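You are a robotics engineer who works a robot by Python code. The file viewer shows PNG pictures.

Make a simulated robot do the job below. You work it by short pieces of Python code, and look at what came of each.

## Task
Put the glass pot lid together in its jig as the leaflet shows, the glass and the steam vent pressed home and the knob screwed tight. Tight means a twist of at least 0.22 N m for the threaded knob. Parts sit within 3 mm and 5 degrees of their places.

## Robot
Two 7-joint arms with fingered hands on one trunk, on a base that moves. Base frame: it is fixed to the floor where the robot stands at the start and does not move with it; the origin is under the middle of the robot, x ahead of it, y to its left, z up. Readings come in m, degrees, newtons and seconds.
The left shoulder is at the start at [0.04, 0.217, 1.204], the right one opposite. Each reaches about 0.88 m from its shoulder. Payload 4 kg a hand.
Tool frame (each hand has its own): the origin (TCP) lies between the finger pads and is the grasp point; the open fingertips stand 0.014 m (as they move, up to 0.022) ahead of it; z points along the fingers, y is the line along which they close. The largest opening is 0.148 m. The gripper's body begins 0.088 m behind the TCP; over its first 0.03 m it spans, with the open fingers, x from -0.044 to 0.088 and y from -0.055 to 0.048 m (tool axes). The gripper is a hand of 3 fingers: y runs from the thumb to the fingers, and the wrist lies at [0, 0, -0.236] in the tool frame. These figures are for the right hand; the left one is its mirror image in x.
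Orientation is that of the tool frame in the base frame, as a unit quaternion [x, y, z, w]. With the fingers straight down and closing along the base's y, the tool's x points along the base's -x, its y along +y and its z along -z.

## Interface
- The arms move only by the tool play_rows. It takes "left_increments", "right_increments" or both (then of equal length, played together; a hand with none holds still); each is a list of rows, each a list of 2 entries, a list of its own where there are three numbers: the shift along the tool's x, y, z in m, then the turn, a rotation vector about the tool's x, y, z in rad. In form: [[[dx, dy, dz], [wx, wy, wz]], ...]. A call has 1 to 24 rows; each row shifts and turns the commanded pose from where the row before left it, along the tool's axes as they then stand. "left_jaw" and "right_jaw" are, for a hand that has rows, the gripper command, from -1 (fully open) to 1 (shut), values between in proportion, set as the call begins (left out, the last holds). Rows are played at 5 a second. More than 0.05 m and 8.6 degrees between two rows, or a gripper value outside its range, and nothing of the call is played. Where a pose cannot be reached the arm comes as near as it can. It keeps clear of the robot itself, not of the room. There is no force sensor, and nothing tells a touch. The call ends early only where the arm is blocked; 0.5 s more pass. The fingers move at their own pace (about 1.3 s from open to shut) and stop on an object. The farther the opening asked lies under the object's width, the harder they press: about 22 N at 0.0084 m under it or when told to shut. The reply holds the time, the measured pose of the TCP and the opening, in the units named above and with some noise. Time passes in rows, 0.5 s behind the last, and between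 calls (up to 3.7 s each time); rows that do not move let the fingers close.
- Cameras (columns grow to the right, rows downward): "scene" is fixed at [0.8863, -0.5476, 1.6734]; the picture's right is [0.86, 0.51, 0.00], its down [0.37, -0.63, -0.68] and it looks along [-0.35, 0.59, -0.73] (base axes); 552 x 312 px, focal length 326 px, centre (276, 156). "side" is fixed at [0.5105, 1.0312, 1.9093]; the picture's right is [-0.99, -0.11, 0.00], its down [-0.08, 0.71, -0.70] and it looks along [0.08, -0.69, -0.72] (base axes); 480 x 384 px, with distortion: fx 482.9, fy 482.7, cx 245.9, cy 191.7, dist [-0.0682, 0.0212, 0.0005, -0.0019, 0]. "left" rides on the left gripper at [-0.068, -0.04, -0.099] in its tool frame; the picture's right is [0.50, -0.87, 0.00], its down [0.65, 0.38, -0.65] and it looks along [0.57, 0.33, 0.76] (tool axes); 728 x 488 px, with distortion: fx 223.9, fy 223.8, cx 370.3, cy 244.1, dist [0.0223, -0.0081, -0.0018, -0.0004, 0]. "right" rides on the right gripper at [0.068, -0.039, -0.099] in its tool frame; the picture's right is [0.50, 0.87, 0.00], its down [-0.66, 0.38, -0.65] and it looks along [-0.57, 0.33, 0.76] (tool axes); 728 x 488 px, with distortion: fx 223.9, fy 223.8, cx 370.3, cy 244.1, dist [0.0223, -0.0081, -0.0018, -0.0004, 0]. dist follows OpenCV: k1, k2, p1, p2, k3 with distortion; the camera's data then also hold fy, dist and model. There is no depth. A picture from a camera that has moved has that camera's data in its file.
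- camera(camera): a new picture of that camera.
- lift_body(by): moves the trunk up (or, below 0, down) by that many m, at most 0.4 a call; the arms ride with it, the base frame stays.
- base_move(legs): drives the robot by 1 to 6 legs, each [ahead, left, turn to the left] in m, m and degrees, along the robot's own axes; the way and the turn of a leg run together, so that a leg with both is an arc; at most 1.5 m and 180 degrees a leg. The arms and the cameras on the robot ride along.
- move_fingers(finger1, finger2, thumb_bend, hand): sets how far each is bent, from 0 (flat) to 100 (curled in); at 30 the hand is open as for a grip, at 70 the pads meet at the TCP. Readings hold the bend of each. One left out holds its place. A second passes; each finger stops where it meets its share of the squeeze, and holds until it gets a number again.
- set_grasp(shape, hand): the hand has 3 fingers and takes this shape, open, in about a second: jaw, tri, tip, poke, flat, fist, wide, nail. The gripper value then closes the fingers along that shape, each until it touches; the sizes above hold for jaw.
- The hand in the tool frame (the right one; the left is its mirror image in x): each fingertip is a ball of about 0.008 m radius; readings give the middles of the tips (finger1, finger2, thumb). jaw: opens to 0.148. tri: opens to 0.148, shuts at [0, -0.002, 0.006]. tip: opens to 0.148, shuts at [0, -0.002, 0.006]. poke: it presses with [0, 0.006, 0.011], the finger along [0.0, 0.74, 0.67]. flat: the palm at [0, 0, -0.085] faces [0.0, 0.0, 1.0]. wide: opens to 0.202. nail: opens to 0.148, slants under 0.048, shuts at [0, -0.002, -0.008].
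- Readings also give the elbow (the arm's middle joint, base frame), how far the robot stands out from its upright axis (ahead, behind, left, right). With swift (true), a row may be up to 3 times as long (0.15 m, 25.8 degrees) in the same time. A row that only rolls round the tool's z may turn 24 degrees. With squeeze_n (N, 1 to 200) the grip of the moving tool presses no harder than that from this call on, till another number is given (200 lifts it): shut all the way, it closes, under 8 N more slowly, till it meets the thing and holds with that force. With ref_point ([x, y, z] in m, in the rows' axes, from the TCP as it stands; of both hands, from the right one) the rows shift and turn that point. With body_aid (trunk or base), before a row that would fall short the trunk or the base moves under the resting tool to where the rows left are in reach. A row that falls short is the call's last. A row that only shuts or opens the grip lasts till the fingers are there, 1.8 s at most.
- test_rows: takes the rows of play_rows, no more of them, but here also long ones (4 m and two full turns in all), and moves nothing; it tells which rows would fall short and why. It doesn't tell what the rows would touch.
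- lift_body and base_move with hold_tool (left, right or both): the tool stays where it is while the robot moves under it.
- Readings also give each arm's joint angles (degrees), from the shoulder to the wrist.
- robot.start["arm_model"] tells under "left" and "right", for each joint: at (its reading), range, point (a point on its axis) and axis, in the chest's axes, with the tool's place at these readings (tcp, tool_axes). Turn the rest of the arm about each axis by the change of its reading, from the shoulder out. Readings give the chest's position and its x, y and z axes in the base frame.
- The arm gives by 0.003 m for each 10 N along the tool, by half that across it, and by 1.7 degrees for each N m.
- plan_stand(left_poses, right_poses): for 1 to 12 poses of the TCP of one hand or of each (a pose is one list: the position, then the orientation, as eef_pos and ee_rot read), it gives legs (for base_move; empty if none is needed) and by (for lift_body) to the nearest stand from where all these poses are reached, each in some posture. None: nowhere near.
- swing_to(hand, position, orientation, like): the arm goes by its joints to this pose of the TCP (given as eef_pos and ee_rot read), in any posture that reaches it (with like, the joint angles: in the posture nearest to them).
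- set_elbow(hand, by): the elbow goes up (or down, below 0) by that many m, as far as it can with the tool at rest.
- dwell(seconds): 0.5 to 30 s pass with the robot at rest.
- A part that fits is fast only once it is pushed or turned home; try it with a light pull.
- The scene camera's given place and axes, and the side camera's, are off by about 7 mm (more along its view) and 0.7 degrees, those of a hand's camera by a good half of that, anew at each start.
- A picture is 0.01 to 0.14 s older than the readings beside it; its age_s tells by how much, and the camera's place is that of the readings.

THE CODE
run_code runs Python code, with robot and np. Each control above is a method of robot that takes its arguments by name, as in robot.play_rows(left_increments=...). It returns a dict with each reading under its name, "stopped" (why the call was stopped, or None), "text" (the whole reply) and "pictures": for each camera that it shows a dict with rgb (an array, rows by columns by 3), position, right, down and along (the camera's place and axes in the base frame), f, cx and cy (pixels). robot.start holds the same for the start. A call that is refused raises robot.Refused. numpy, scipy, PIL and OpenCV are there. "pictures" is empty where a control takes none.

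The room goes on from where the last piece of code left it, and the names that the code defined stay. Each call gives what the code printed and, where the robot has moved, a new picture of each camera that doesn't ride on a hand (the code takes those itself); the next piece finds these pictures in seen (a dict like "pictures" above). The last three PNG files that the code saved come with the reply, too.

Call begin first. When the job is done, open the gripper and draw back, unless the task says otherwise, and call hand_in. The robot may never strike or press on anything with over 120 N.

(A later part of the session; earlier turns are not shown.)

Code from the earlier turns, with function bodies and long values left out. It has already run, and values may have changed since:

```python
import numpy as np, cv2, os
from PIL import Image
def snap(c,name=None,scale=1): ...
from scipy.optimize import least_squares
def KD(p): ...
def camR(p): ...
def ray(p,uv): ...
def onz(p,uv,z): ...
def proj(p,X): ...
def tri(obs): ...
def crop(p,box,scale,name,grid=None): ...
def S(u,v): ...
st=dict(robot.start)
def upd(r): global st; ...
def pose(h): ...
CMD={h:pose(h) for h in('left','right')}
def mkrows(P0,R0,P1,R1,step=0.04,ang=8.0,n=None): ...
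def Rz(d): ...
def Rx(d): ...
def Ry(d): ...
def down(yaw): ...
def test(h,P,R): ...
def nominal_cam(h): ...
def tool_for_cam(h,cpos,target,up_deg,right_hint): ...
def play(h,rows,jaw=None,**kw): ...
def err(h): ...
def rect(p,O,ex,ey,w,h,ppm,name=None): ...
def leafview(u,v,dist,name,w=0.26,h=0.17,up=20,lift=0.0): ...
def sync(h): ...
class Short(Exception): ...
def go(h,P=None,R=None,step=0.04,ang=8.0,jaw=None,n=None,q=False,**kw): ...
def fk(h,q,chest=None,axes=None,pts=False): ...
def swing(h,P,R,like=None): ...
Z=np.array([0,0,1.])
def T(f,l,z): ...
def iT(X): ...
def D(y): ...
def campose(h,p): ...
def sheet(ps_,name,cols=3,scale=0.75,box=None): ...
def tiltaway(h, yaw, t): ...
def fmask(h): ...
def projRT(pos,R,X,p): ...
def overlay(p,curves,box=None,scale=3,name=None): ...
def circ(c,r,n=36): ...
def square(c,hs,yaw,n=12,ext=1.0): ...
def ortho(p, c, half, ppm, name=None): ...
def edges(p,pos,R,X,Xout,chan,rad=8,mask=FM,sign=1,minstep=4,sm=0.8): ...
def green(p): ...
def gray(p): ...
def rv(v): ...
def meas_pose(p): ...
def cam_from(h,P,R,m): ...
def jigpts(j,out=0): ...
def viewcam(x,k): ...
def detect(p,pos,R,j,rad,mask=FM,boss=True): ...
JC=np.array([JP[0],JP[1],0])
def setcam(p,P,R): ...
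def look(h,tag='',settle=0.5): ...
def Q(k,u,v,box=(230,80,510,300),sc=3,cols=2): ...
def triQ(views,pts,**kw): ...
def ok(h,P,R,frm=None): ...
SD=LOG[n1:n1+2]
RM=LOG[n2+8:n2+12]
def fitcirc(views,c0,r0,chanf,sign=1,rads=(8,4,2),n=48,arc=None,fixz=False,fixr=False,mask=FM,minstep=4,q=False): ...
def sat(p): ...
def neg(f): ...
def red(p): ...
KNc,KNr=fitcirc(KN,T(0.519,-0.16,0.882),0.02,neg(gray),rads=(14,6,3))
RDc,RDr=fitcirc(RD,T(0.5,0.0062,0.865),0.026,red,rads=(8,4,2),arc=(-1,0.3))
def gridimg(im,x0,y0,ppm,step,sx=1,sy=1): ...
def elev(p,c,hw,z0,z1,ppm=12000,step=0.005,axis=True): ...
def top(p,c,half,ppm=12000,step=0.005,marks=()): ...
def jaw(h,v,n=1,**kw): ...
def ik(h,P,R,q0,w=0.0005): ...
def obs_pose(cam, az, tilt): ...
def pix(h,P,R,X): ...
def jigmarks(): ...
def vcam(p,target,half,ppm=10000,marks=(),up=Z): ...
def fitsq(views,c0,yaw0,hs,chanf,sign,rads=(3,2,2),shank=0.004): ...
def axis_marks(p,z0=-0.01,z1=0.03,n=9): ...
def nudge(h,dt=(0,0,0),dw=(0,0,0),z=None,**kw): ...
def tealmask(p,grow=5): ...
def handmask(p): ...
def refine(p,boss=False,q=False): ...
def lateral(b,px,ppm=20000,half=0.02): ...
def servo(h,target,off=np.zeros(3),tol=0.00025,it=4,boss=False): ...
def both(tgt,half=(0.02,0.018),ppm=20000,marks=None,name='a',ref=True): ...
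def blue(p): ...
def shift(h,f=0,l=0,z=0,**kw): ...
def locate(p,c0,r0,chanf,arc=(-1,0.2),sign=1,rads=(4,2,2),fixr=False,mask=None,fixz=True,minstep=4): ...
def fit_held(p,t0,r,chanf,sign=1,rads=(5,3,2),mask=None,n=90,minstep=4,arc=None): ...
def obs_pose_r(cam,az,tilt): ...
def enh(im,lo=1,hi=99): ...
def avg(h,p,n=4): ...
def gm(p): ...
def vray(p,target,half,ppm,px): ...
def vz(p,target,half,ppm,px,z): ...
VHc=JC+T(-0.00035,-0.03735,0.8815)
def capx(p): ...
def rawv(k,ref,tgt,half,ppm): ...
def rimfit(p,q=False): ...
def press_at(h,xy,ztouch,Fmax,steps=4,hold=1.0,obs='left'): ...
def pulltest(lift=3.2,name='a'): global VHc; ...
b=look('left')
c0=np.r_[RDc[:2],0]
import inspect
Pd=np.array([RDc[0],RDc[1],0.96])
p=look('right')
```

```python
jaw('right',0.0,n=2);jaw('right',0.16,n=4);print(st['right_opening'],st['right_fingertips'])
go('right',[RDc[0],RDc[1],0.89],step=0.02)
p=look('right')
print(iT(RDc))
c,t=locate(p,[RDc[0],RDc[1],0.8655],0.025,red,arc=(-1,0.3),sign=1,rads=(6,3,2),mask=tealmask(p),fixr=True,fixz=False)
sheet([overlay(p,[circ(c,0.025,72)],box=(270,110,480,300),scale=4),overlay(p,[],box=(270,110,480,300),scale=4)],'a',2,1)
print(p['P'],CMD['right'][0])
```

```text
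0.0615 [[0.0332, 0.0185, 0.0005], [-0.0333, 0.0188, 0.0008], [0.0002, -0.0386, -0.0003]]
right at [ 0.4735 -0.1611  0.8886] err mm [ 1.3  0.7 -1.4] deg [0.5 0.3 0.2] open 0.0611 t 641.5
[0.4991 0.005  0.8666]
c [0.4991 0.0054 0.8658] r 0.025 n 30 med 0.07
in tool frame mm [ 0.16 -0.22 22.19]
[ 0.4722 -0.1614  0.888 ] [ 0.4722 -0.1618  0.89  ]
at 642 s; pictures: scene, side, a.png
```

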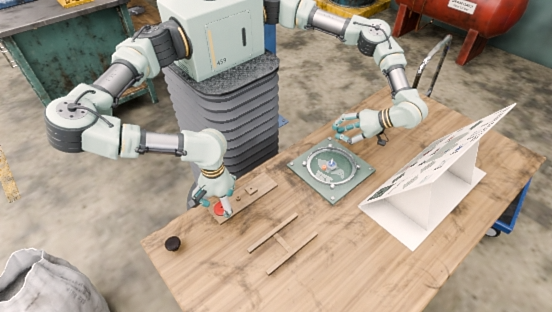

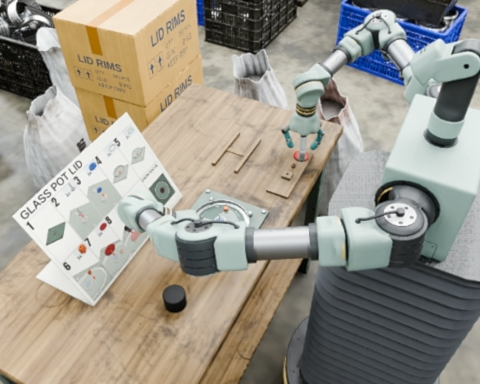

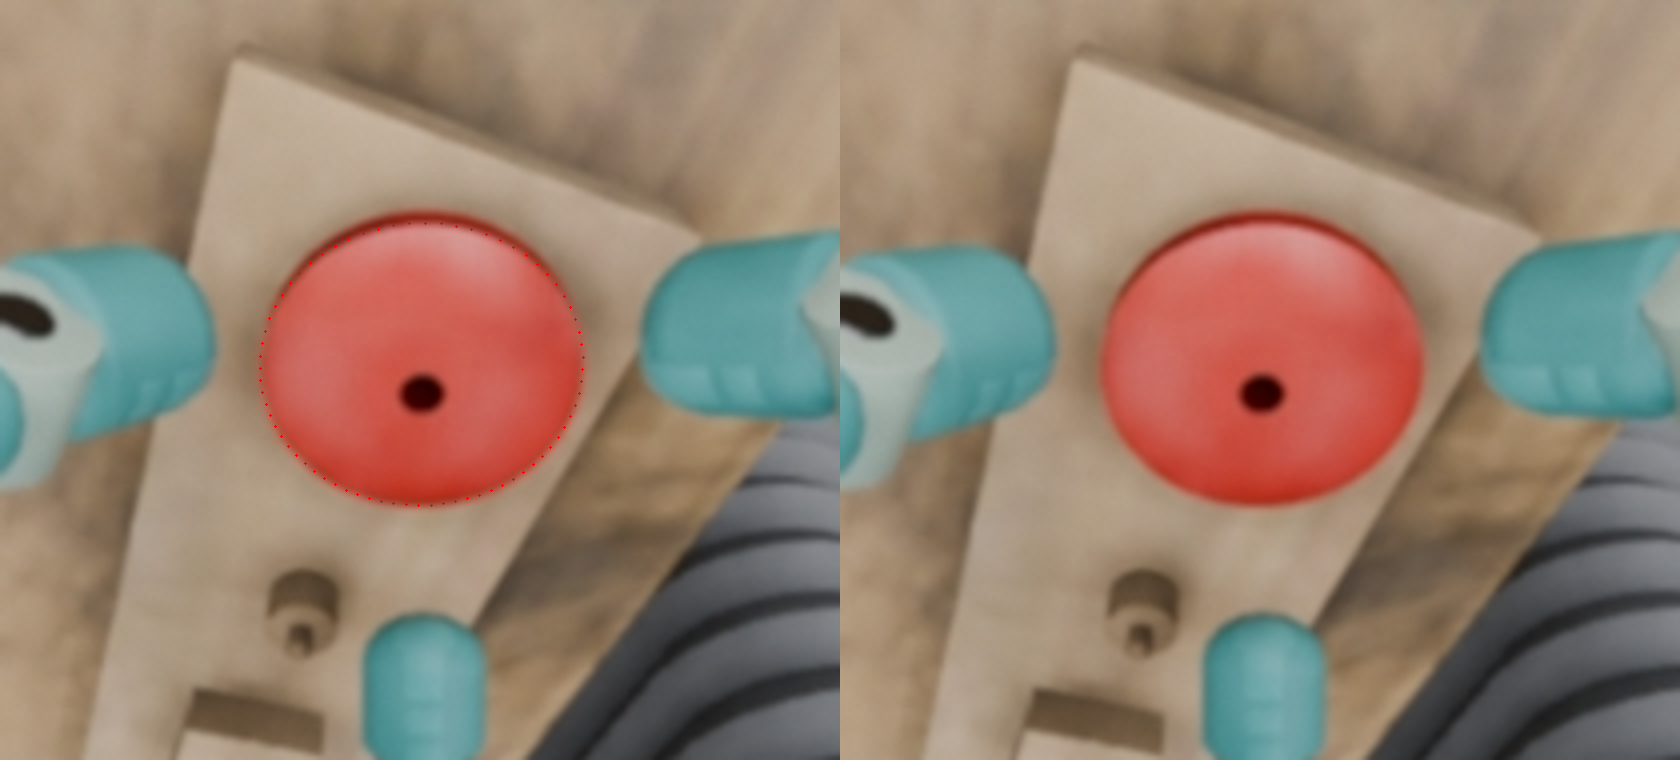

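```python
def rep(h='right',tag=''):
    p=look(h);tp=np.array(st[h+'_fingertips'])
    print(tag,'z',p['P'][2].round(4),'cmd',CMD[h][0][2].round(4),'open',st[h+'_opening'],'r',(np.hypot(tp[:,0],tp[:,1])*1000).round(1),'tz',(tp[:,2]*1000).round(1),'ball z',(p['P']+tp@p['R'].T)[:,2].round(4),'t',st['clock'])
    return p
go('right',[RDc[0],RDc[1],0.872],step=0.006,q=True);p1=rep(tag='a')
jaw('right',0.22,n=4,squeeze_n=5);p2=rep(tag='b')
c,t=locate(p2,[RDc[0],RDc[1],0.8658],0.025,red,arc=(-1,0.3),sign=1,rads=(6,3,2),mask=tealmask(p2),fixr=True,fixz=False)
sheet([overlay(q,[],box=(250,130,500,340),scale=3.6) for q in (p1,p2)],'a',2,1)
```

```text
a z 0.8711 cmd 0.872 open 0.0611 r [39.7 38.5 38.6] tz [-1.1  0.6 -0.3] ball z [0.8722 0.8708 0.8712] t 643.6
b z 0.8712 cmd 0.872 open 0.0566 r [37.2 35.9 37.3] tz [-3.4 -2.5 -1.7] ball z [0.8746 0.874  0.8727] t 645.0
c [0.499  0.0047 0.867 ] r 0.025 n 30 med 0.06
in tool frame mm [-0.45 -0.67  4.27]
at 645 s; pictures: scene, side, a.png
```

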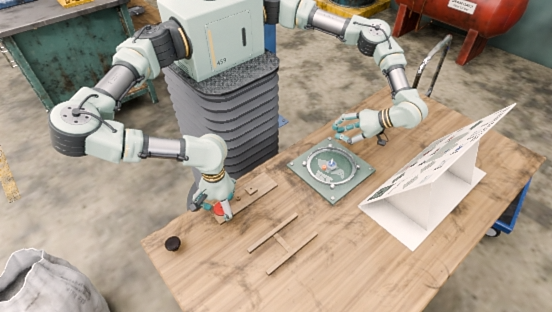

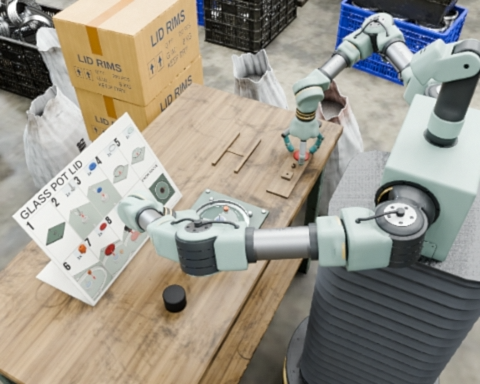

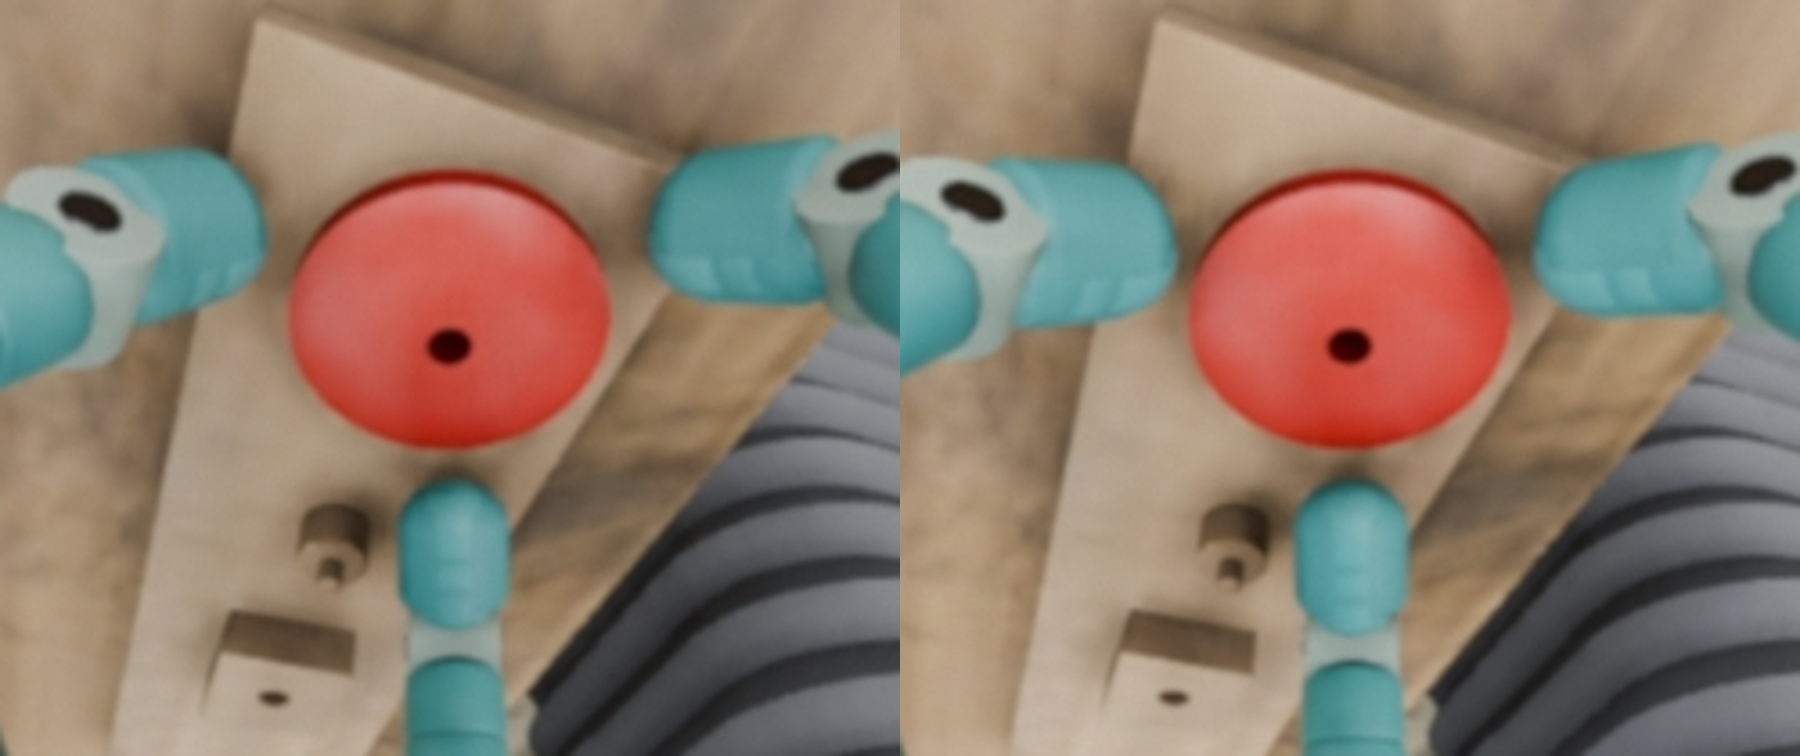

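```python
go('right',[RDc[0],RDc[1],0.8668],step=0.003,q=True);p1=rep(tag='a')
go('right',[RDc[0],RDc[1],0.8638],n=4,jaw=0.28,q=True);p2=rep(tag='b')
go('right',[RDc[0],RDc[1],0.8612],n=3,jaw=1.0,squeeze_n=5,q=True);p3=rep(tag='c')
upd(robot.dwell(seconds=1.0));p4=rep(tag='d')
c,t=locate(p4,[RDc[0],RDc[1],0.8658],0.025,red,arc=(-1,0.3),sign=1,rads=(6,3,2),mask=tealmask(p4),fixr=True,fixz=False)
sheet([overlay(q,[],box=(250,130,500,340),scale=3.6) for q in (p1,p2,p3,p4)],'a',2,1)
```

```text
a z 0.8675 cmd 0.8668 open 0.0572 r [37.2 35.9 36.3] tz [-3.4 -2.5 -2.5] ball z [0.8707 0.8702 0.8699] t 646.3
b z 0.8628 cmd 0.8638 open 0.0514 r [33.3 32.5 32.9] tz [-5.8 -5.4 -5. ] ball z [0.8686 0.8685 0.8676] t 648.2
c z 0.8616 cmd 0.8612 open 0.046 r [28.5 28.9 31.5] tz [-9.  -8.4 -7.1] ball z [0.8705 0.8703 0.8685] t 649.8
d z 0.8616 cmd 0.8612 open 0.046 r [28.5 28.9 31.5] tz [-9.  -8.4 -7.1] ball z [0.8705 0.8703 0.8685] t 651.4
c [0.5005 0.0061 0.8661] r 0.025 n 20 med 0.04
in tool frame mm [-0.67 -0.82 -4.51]
at 651 s; pictures: scene, side, a.png
```

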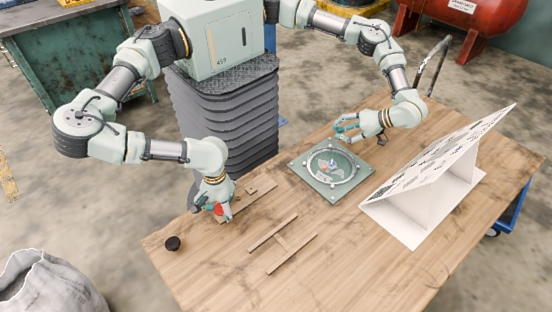

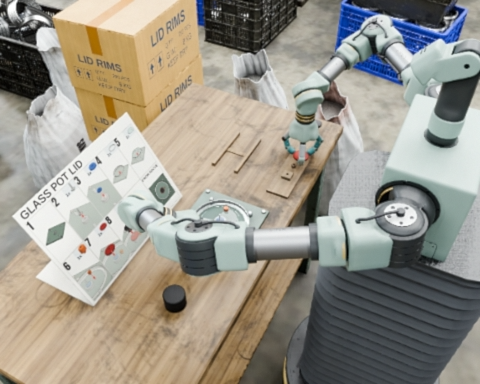

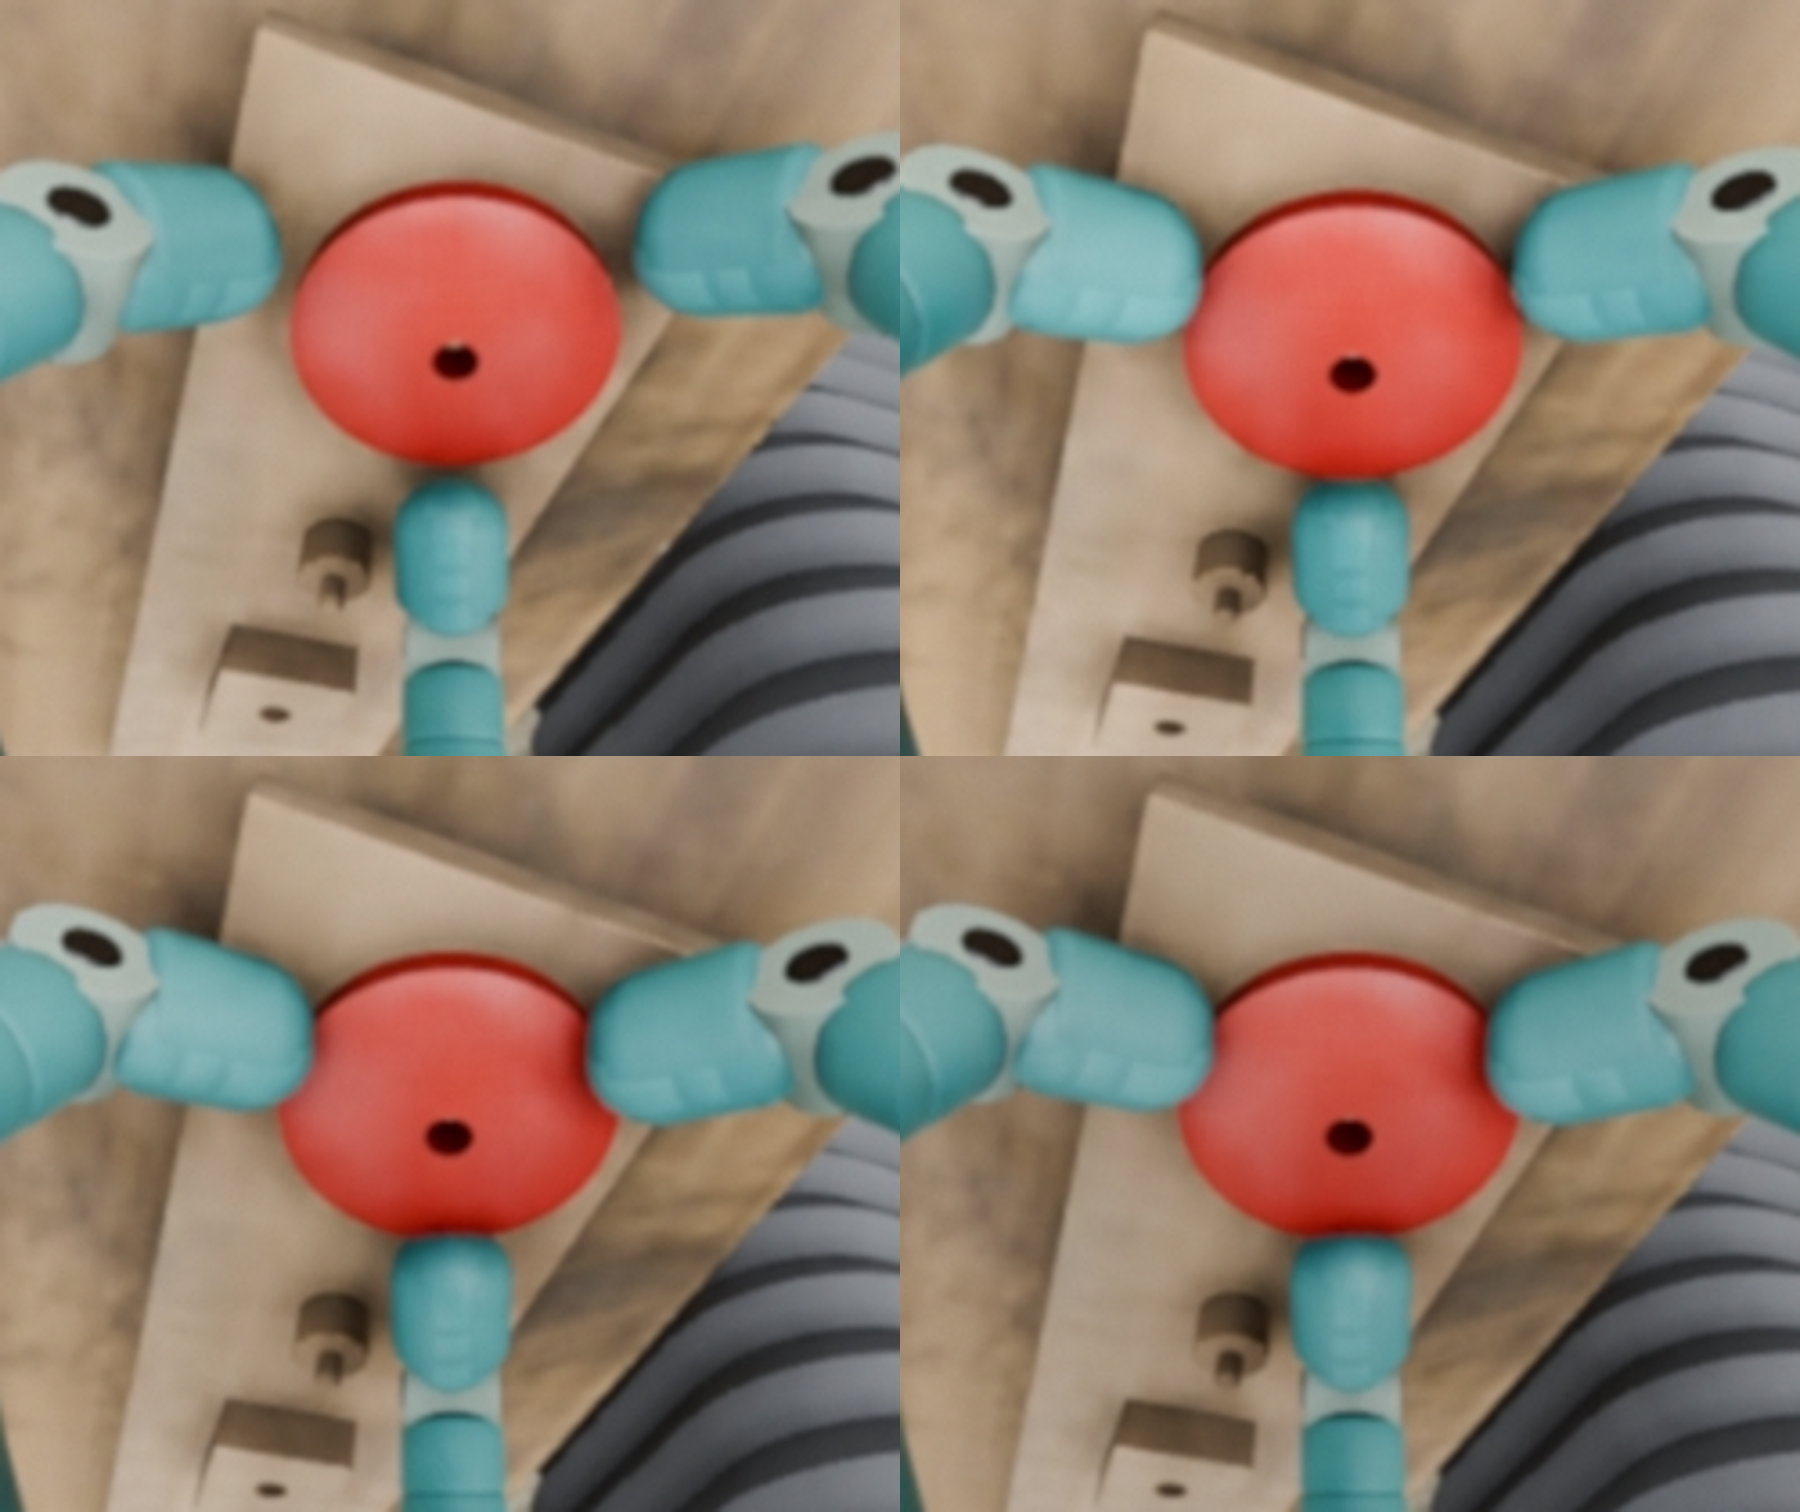

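```python
go('right',[RDc[0],RDc[1],0.867],step=0.003,q=True);p1=rep(tag='a')
upd(robot.dwell(seconds=2.0));p2=rep(tag='b')
for q in (p1,p2):
    c,t=locate(q,q['P']+q['R']@np.array([-0.0007,-0.0008,-0.0035]),0.025,red,arc=(-1,0.3),sign=1,rads=(6,3,2),mask=tealmask(q),fixr=True,fixz=False)
sheet([overlay(q,[],box=(250,130,500,340),scale=3.6) for q in (p1,p2)],'a',2,1)
```

```text
a z 0.8661 cmd 0.867 open 0.045 r [28.5 28.1 31.5] tz [-9.  -8.2 -7.1] ball z [0.875  0.8745 0.8729] t 652.7
b z 0.8661 cmd 0.867 open 0.045 r [28.  28.1 31.5] tz [-9.2 -8.2 -7.1] ball z [0.8752 0.8745 0.8729] t 655.2
c [0.5    0.0068 0.8687] r 0.025 n 20 med 0.11
in tool frame mm [-0.68 -1.05 -2.69]
c [0.5001 0.0068 0.8687] r 0.025 n 20 med 0.19
in tool frame mm [-0.66 -1.08 -2.6 ]
at 655 s; pictures: scene, side, a.png
```

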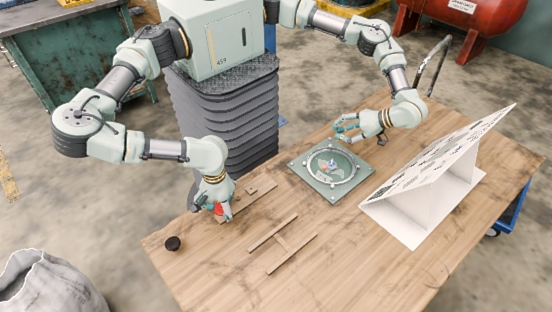

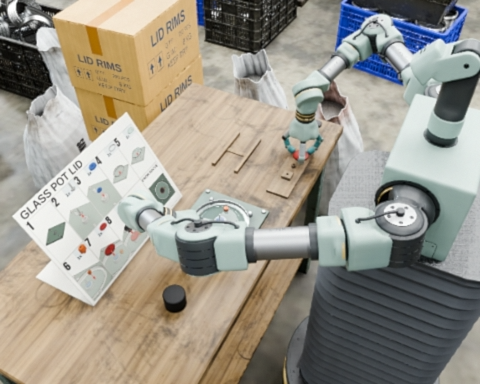

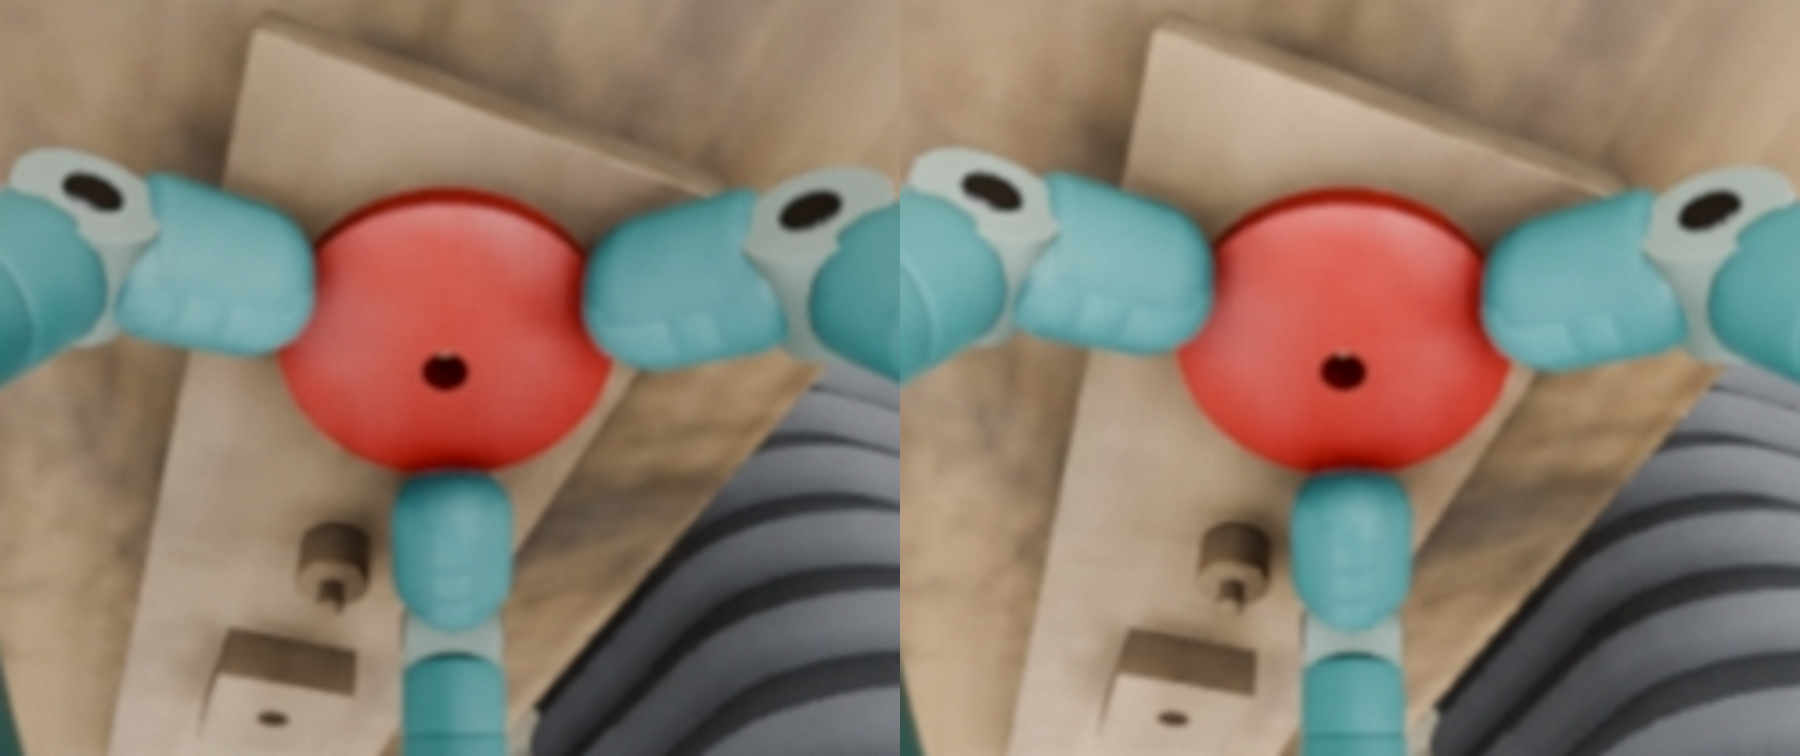

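```python
def holepx(p,c0=(373.5,233),w=12):
    a=p['rgb'].astype(float)[...,0];x0,y0=int(c0[0])-w,int(c0[1])-w
    s=a[y0:y0+2*w+1,x0:x0+2*w+1];thr=(np.percentile(s,60)+s.min())/2
    m=np.clip((np.percentile(s,60)*0.85-s),0,None);yy,xx=np.mgrid[:2*w+1,:2*w+1]
    return np.array([(m*xx).sum()/m.sum()+x0,(m*yy).sum()/m.sum()+y0])
print([holepx(q).round(2) for q in (p3,p4,p1,p2)])
go('right',[RDc[0],RDc[1],0.872],step=0.003,q=True);p5=rep(tag='a')
upd(robot.dwell(seconds=6.0));p6=rep(tag='b')
print([holepx(q).round(2) for q in (p5,p6)])
for q in (p5,p6):
    c,t=locate(q,q['P']+q['R']@np.array([-0.0007,-0.0008,-0.0025]),0.025,red,arc=(-1,0.3),sign=1,rads=(6,3,2),mask=tealmask(q),fixr=True,fixz=False)
sheet([overlay(q,[],box=(250,130,500,340),scale=3.6) for q in (p5,p6)],'a',2,1)
```

```text
[array([374.39, 235.4 ]), array([374.41, 235.44]), array([373.3 , 232.89]), array([372.8 , 232.83])]
a z 0.87 cmd 0.872 open 0.045 r [28.  28.1 31.5] tz [-9.2 -8.2 -7.1] ball z [0.8792 0.8785 0.8769] t 656.6
b z 0.87 cmd 0.872 open 0.045 r [28.  28.1 31.5] tz [-9.2 -8.2 -7.1] ball z [0.8791 0.8784 0.8769] t 663.1
[array([372.63, 232.85]), array([372.66, 232.85])]
c [0.5004 0.005  0.8734] r 0.025 n 19 med 0.11
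in tool frame mm [ 0.08 -1.48 -3.38]
c [0.5005 0.005  0.8733] r 0.025 n 19 med 0.1
in tool frame mm [ 0.11 -1.5  -3.32]
at 663 s; pictures: scene, side, a.png
```

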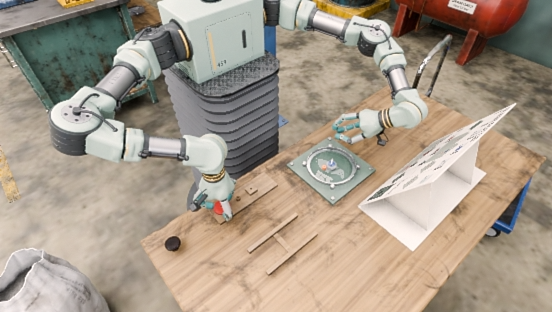

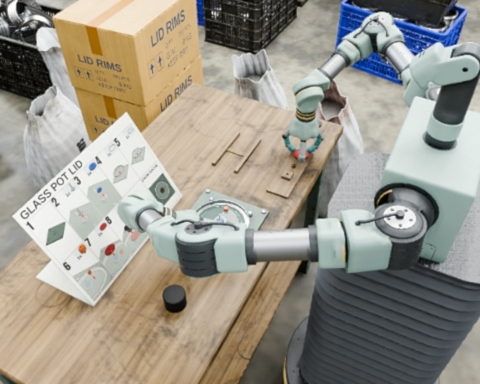

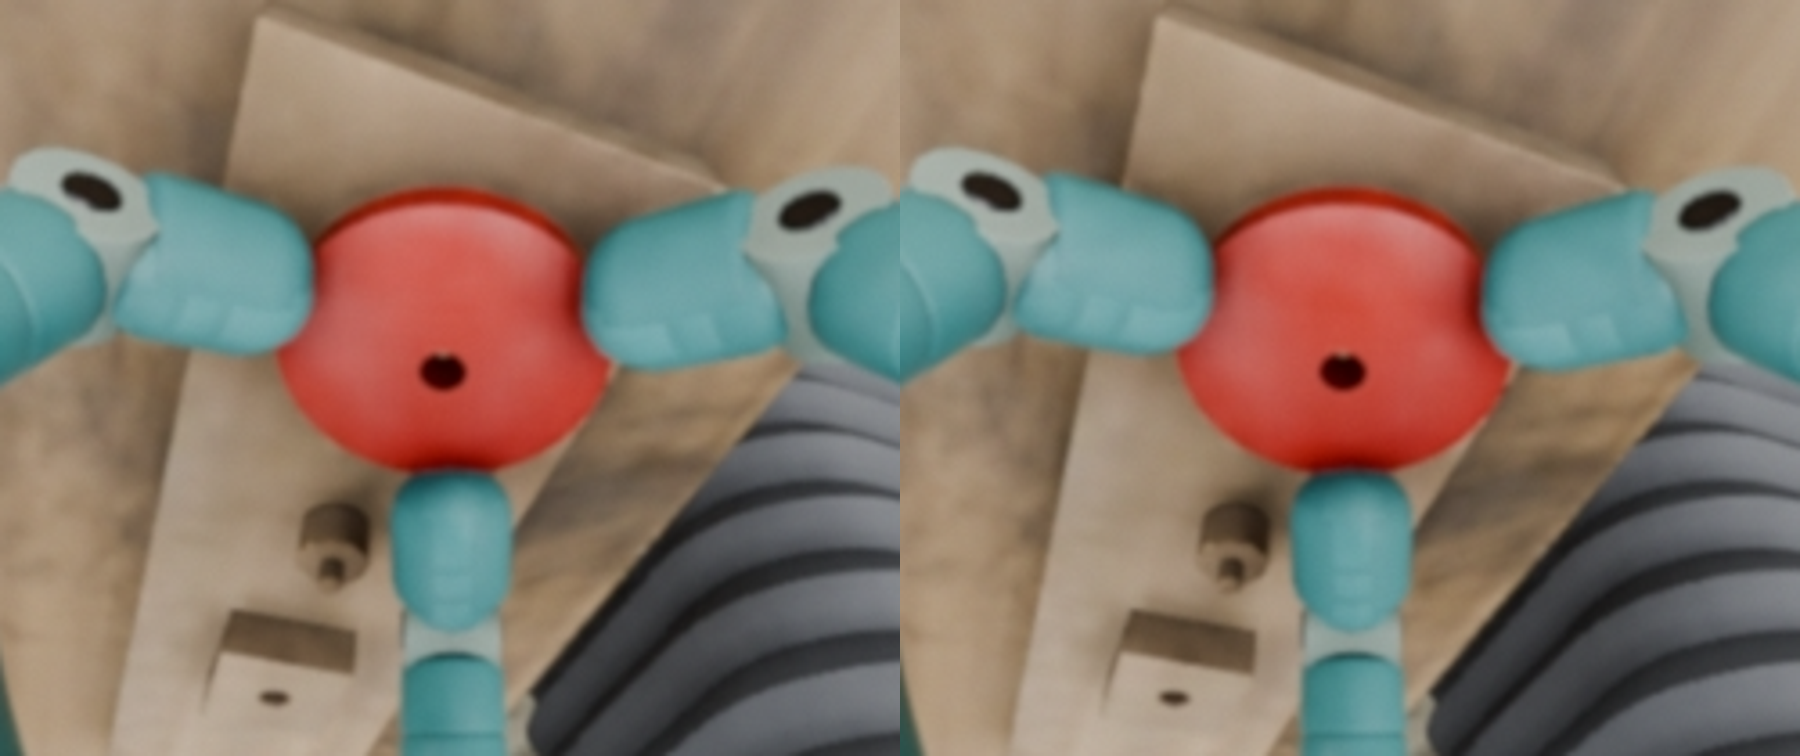

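```python
shift('left',l=40,step=0.02)
go('right',[RDc[0],RDc[1],0.92],step=0.008,q=True);p5=rep(tag='a');print(holepx(p5))
Pj=np.array([JC[0],JC[1],0.92])
print(ok('right',Pj,D(80)))
go('right',Pj,step=0.02)
p=rep(tag='b');print(holepx(p));refine(p)
pl_=look('left',settle=0)
tg=JC+[0,0,0.905]
sheet([vcam(pl_,tg,(0.045,0.035),10000),vcam(p,tg,(0.045,0.035),10000)],'a',2,1)
```

```text
a z 0.9184 cmd 0.92 open 0.0452 r [28.  28.1 31.5] tz [-9.2 -8.2 -7.1] ball z [0.9275 0.9269 0.9253] t 666.1
[372.5736 232.8247]
True
right at [0.6859 0.1522 0.9208] err mm [-1.1  0.1  0.8] deg [ 0.2 -0.3  0. ] open 0.0458 t 671.0
b z 0.9198 cmd 0.92 open 0.0456 r [28.3 27.4 31.7] tz [-9.4 -8.6 -7. ] ball z [0.9291 0.9285 0.9269] t 671.5
[371.0208 232.595 ]
refine n [11  8  9  7] med 0.35 d [-0.3 -0.5 -0.3  0.2 -0.   0.4] tcp-jig mm [ -0.73  -0.81 919.49] vs cmd [-0.7 -0.8 -0.5]
at 672 s; pictures: scene, side, a.png
```

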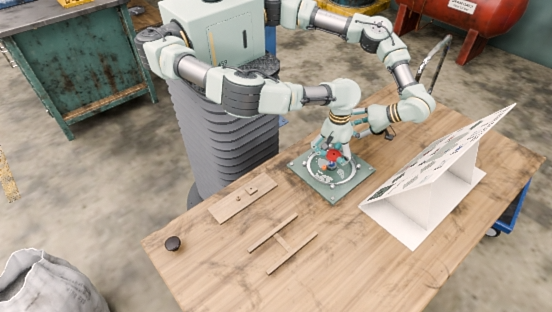

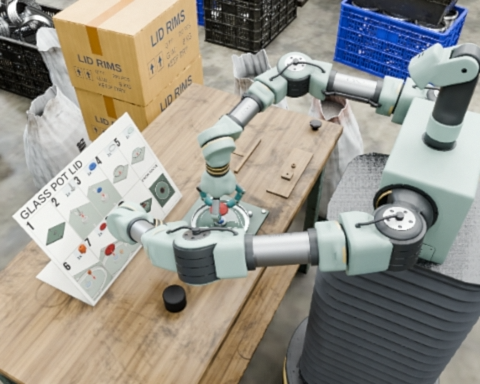

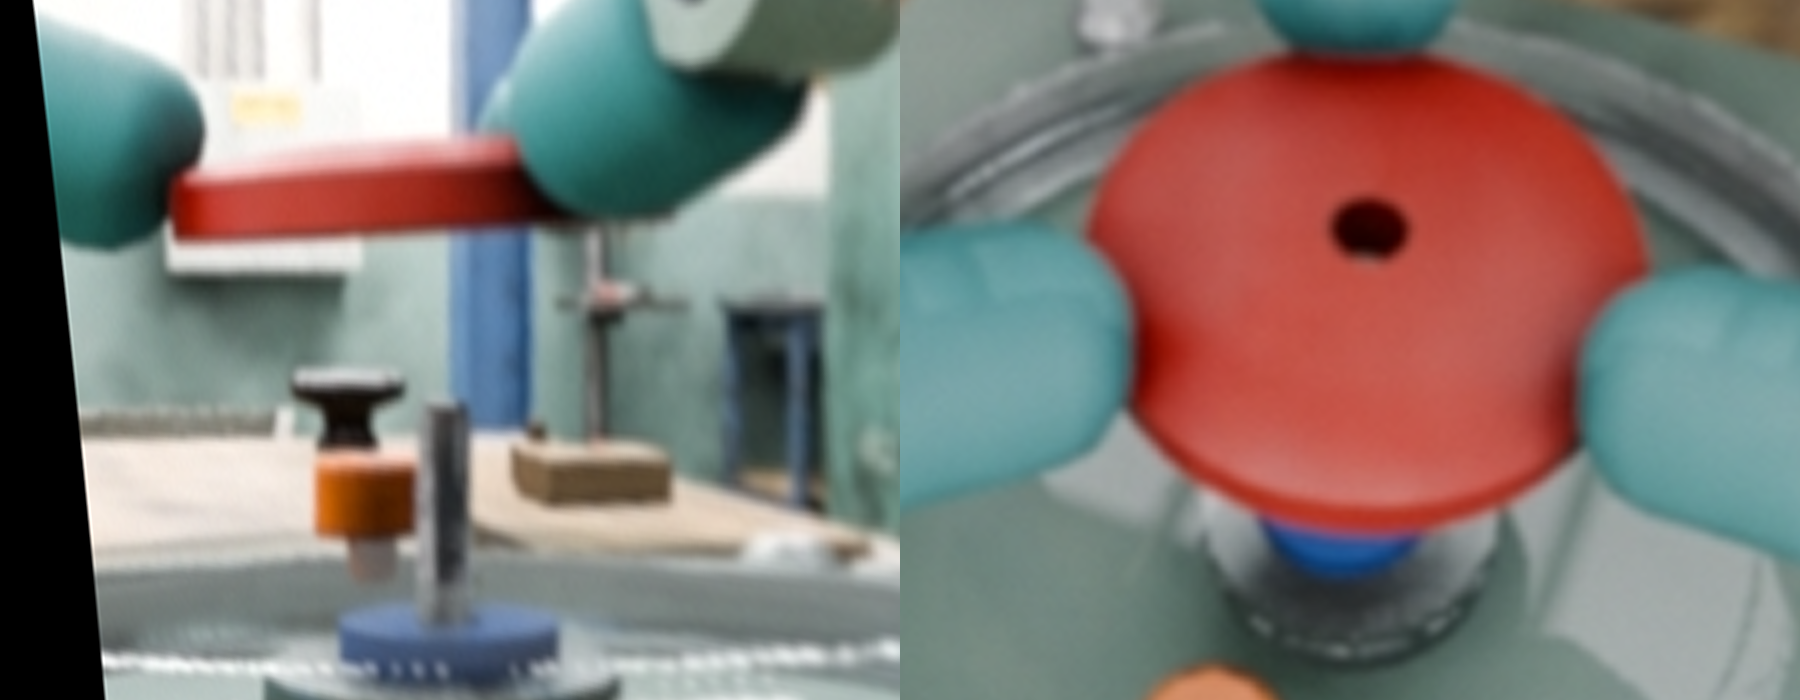

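```python
def discfit(p,v0=None,q=False):
    # top edge circle r=.025 at 0, bottom edge at -5mm, hole top at +3mm ; tool frame centre, tilt
    v=np.array([0,-0.001,-0.003,0,0.]) if v0 is None else v0.copy();ch=red(p);mask=tealmask(p,7);n=90
    def pts(v,r,dz): return p['P']+(v[:3]+(circ(np.zeros(3),r,n)+[0,0,-dz])@rv([v[3],v[4],0]).T)@p['R'].T
    d=p['position']-p['P'];d[2]=0;d/=np.linalg.norm(d)
    cs=(pts(v,1,0)-p['P'])@d
    dark=gray(p)
    for rad in (5,3,2):
        S=[]
        for (r,dz,c,sg,sel) in ((0.025,0,ch,1,cs<0.1),(0.025,-0.005,ch,1,cs>0.5),(0.00315,0.003,dark,-1,cs<0.6)):
            e=edges(p,p['position'],camR(p),pts(v,r,dz),pts(v,r+1e-3,dz),c,rad,mask,sg,4);e=[a for a in e if sel[a[0]]]
            S.append((r,dz,np.array([a[0] for a in e],int),np.array([a[1] for a in e]).reshape(-1,2),np.array([a[2] for a in e]).reshape(-1,2)))
        s=least_squares(lambda v:np.concatenate([((proj(p,pts(v,r,dz)[I])-U)*N).sum(1)*(1 if r>0.01 else 0.4) for r,dz,I,U,N in S if len(I)]+[v[3:]*5]),v,loss='cauchy',f_scale=0.5,x_scale=1e-3);v=s.x
    hb=pts(v,0,-0.005)[0];ht=pts(v,0,0.003)[0]
    if not q: print('centre',(v[:3]*1000).round(2),'tilt',np.degrees(v[3:]).round(1),[len(a[2]) for a in S],'med',np.median(abs(s.fun)).round(2),'hole bottom-jig',(iT(hb-JC)*1000).round(2),'top',(iT(ht-JC)*1000).round(2))
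    return v,[pts(v,0.025,0),pts(v,0.025,-0.005),pts(v,0.00315,0.003)[::4]]
v,cur=discfit(p)
scr=[circ(JC+[0,0,0.900],0.0025,12)]
sheet([vcam(pl_,tg,(0.045,0.035),10000,cur+scr),vcam(p,tg,(0.045,0.035),10000,cur+scr)],'a',2,1)
```

```text
centre [-1.11 -2.35 -3.14] tilt [-2.8  1.9] [29, 14, 63] med 0.07 hole bottom-jig [  1.52  -0.24 917.64] top [  1.93  -0.08 925.63]
at 672 s; pictures: a.png
```

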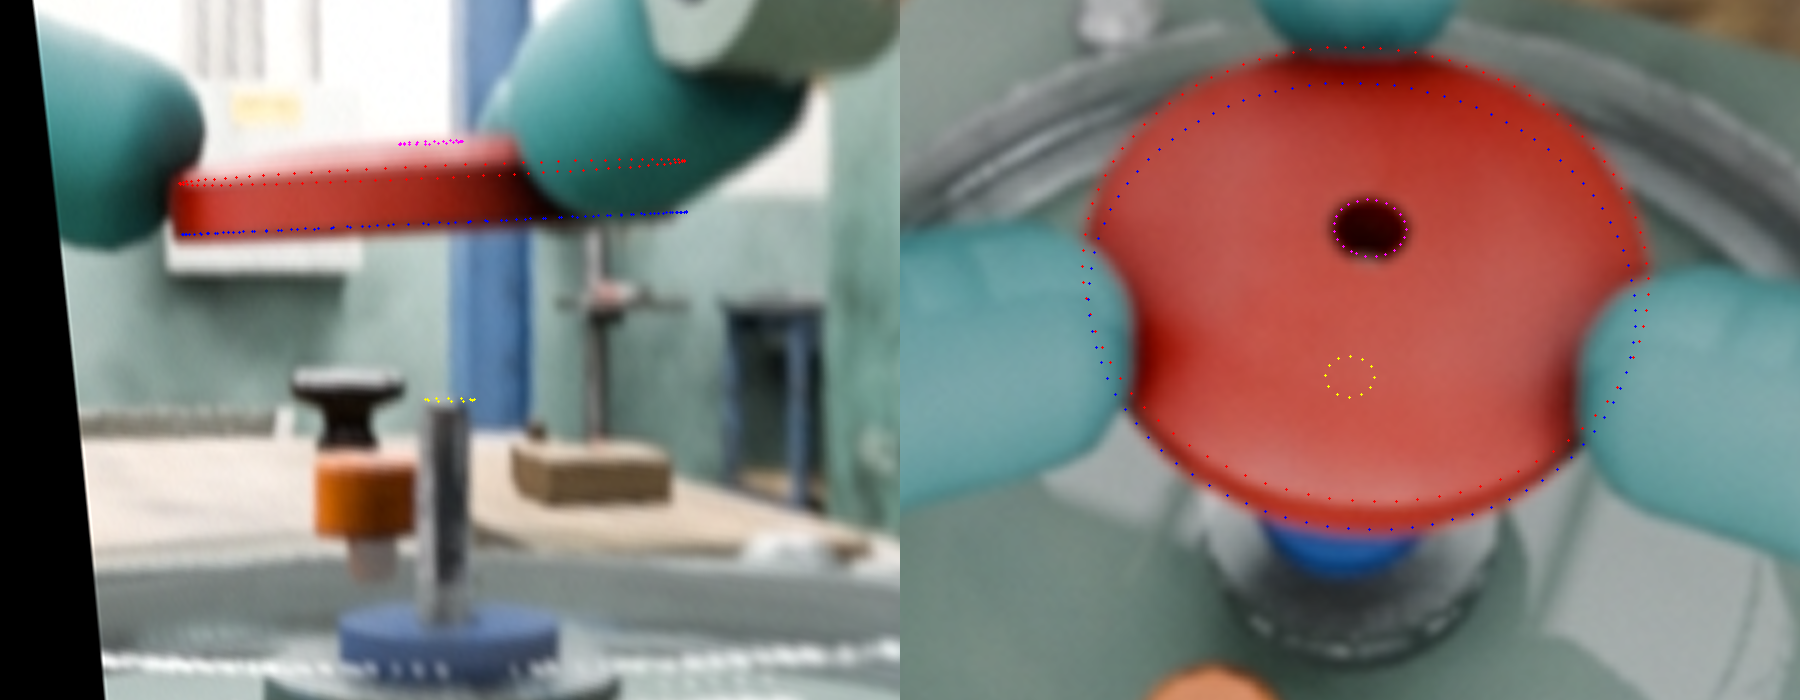

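```python
Rt=rv([v[3],v[4],0]);off=v[:3]+Rt@np.array([0,0,0.005])
Rn=D(80)@Rt.T
tgt=JC+[0,0,0.9025]
go('right',tgt+[0,0,0.004]-Rn@off,Rn,step=0.004,q=True)
for i in range(3):
    p=look('right');refine(p,q=True);v,cur=discfit(p,v)
    Rt=rv([v[3],v[4],0]);off=v[:3]+Rt@np.array([0,0,0.005])
    e=tgt-(p['P']+p['R']@off)
    print('world tilt',np.degrees(iT((p['R']@Rt)[:,2])[:2]).round(1))
    if i==2 or (np.abs(e[:2]).max()<0.00025 and abs(e[2])<0.0007): break
    go('right',CMD['right'][0]+e*0.9,q=True)
pl_=look('left',settle=0)
tg=JC+[0,0,0.9]
sheet([vcam(pl_,tg,(0.035,0.025),13000,cur+scr),vcam(p,tg,(0.035,0.025),13000,cur+scr)],'a',2,1)
```

```text
centre [-0.62 -2.6  -3.55] tilt [-2.   1.5] [28, 23, 63] med 0.12 hole bottom-jig [ -0.53  -0.86 906.69] top [ -0.62  -0.95 914.69]
world tilt [0.7 0.6]
centre [-0.69 -2.58 -3.32] tilt [-2.5  0.3] [28, 19, 63] med 0.16 hole bottom-jig [  0.05  -0.45 902.97] top [ -0.01  -0.72 910.96]
world tilt [0.5 1.9]
centre [-0.55 -2.62 -3.55] tilt [-2.2  0.7] [28, 17, 63] med 0.13 hole bottom-jig [  0.08  -0.31 902.31] top [ -0.02  -0.5  910.31]
world tilt [0.7 1.4]
at 675 s; pictures: scene, side, a.png
```

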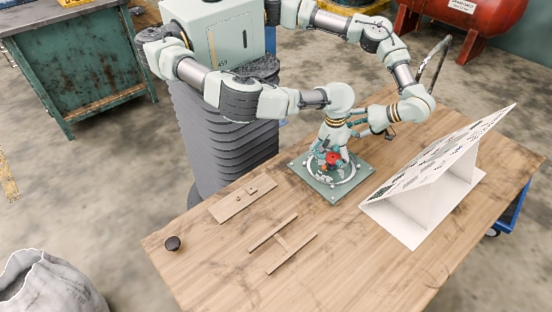

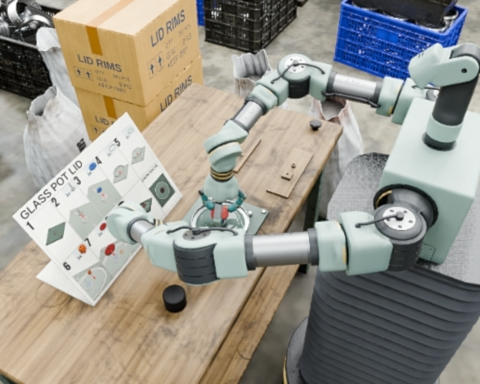

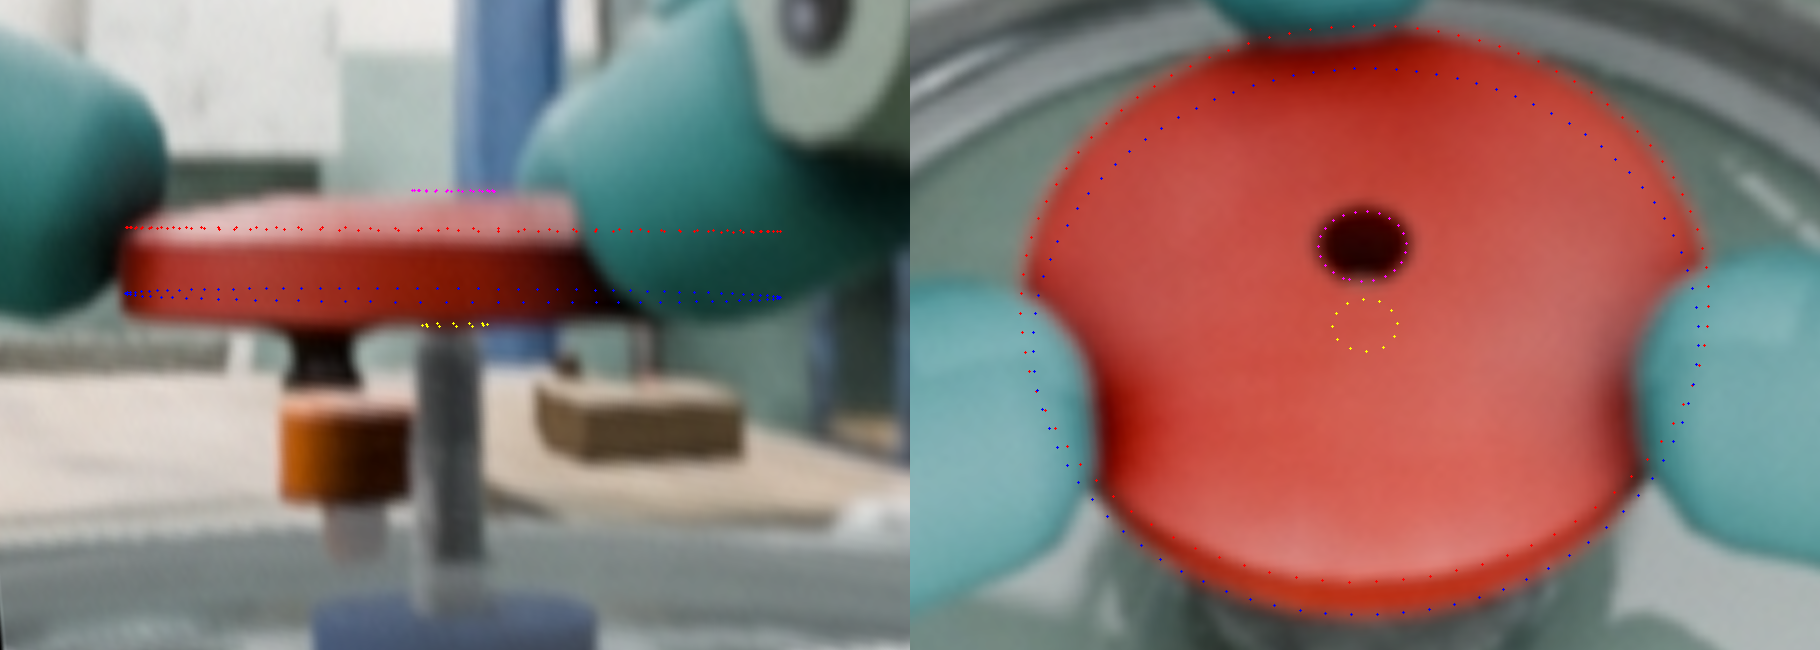

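```python
ims=[]
for i in range(2):
    shift('right',l=0.2 if i==0 else 0,z=-2.0,n=2)
    p=look('right');refine(p,q=True);v,cur=discfit(p,v);print('tcp z',p['P'][2].round(4),holepx(p).round(1),st['right_fingertips'])
    pl_=look('left',settle=0)
    ims+=[vcam(pl_,tg,(0.035,0.02),13000),vcam(p,tg,(0.035,0.02),13000)]
sheet(ims,'a',2,1)
```

```text
centre [ 0.18 -3.06 -4.43] tilt [-2.3  2. ] [26, 12, 63] med 0.15 hole bottom-jig [ -0.02  -0.63 901.38] top [ -0.07  -0.65 909.38]
tcp z 0.9018 [371.  232.5] [[0.0246, 0.0139, -0.0094], [-0.024, 0.0133, -0.0086], [0.0001, -0.0317, -0.007]]
centre [ 0.2  -3.1  -4.53] tilt [-2.   1.6] [26, 12, 63] med 0.12 hole bottom-jig [  0.12  -0.24 899.62] top [  0.02  -0.31 907.62]
tcp z 0.9 [371.  232.5] [[0.0246, 0.0139, -0.0094], [-0.024, 0.0133, -0.0086], [0.0001, -0.0317, -0.007]]
at 678 s; pictures: scene, side, a.png
```

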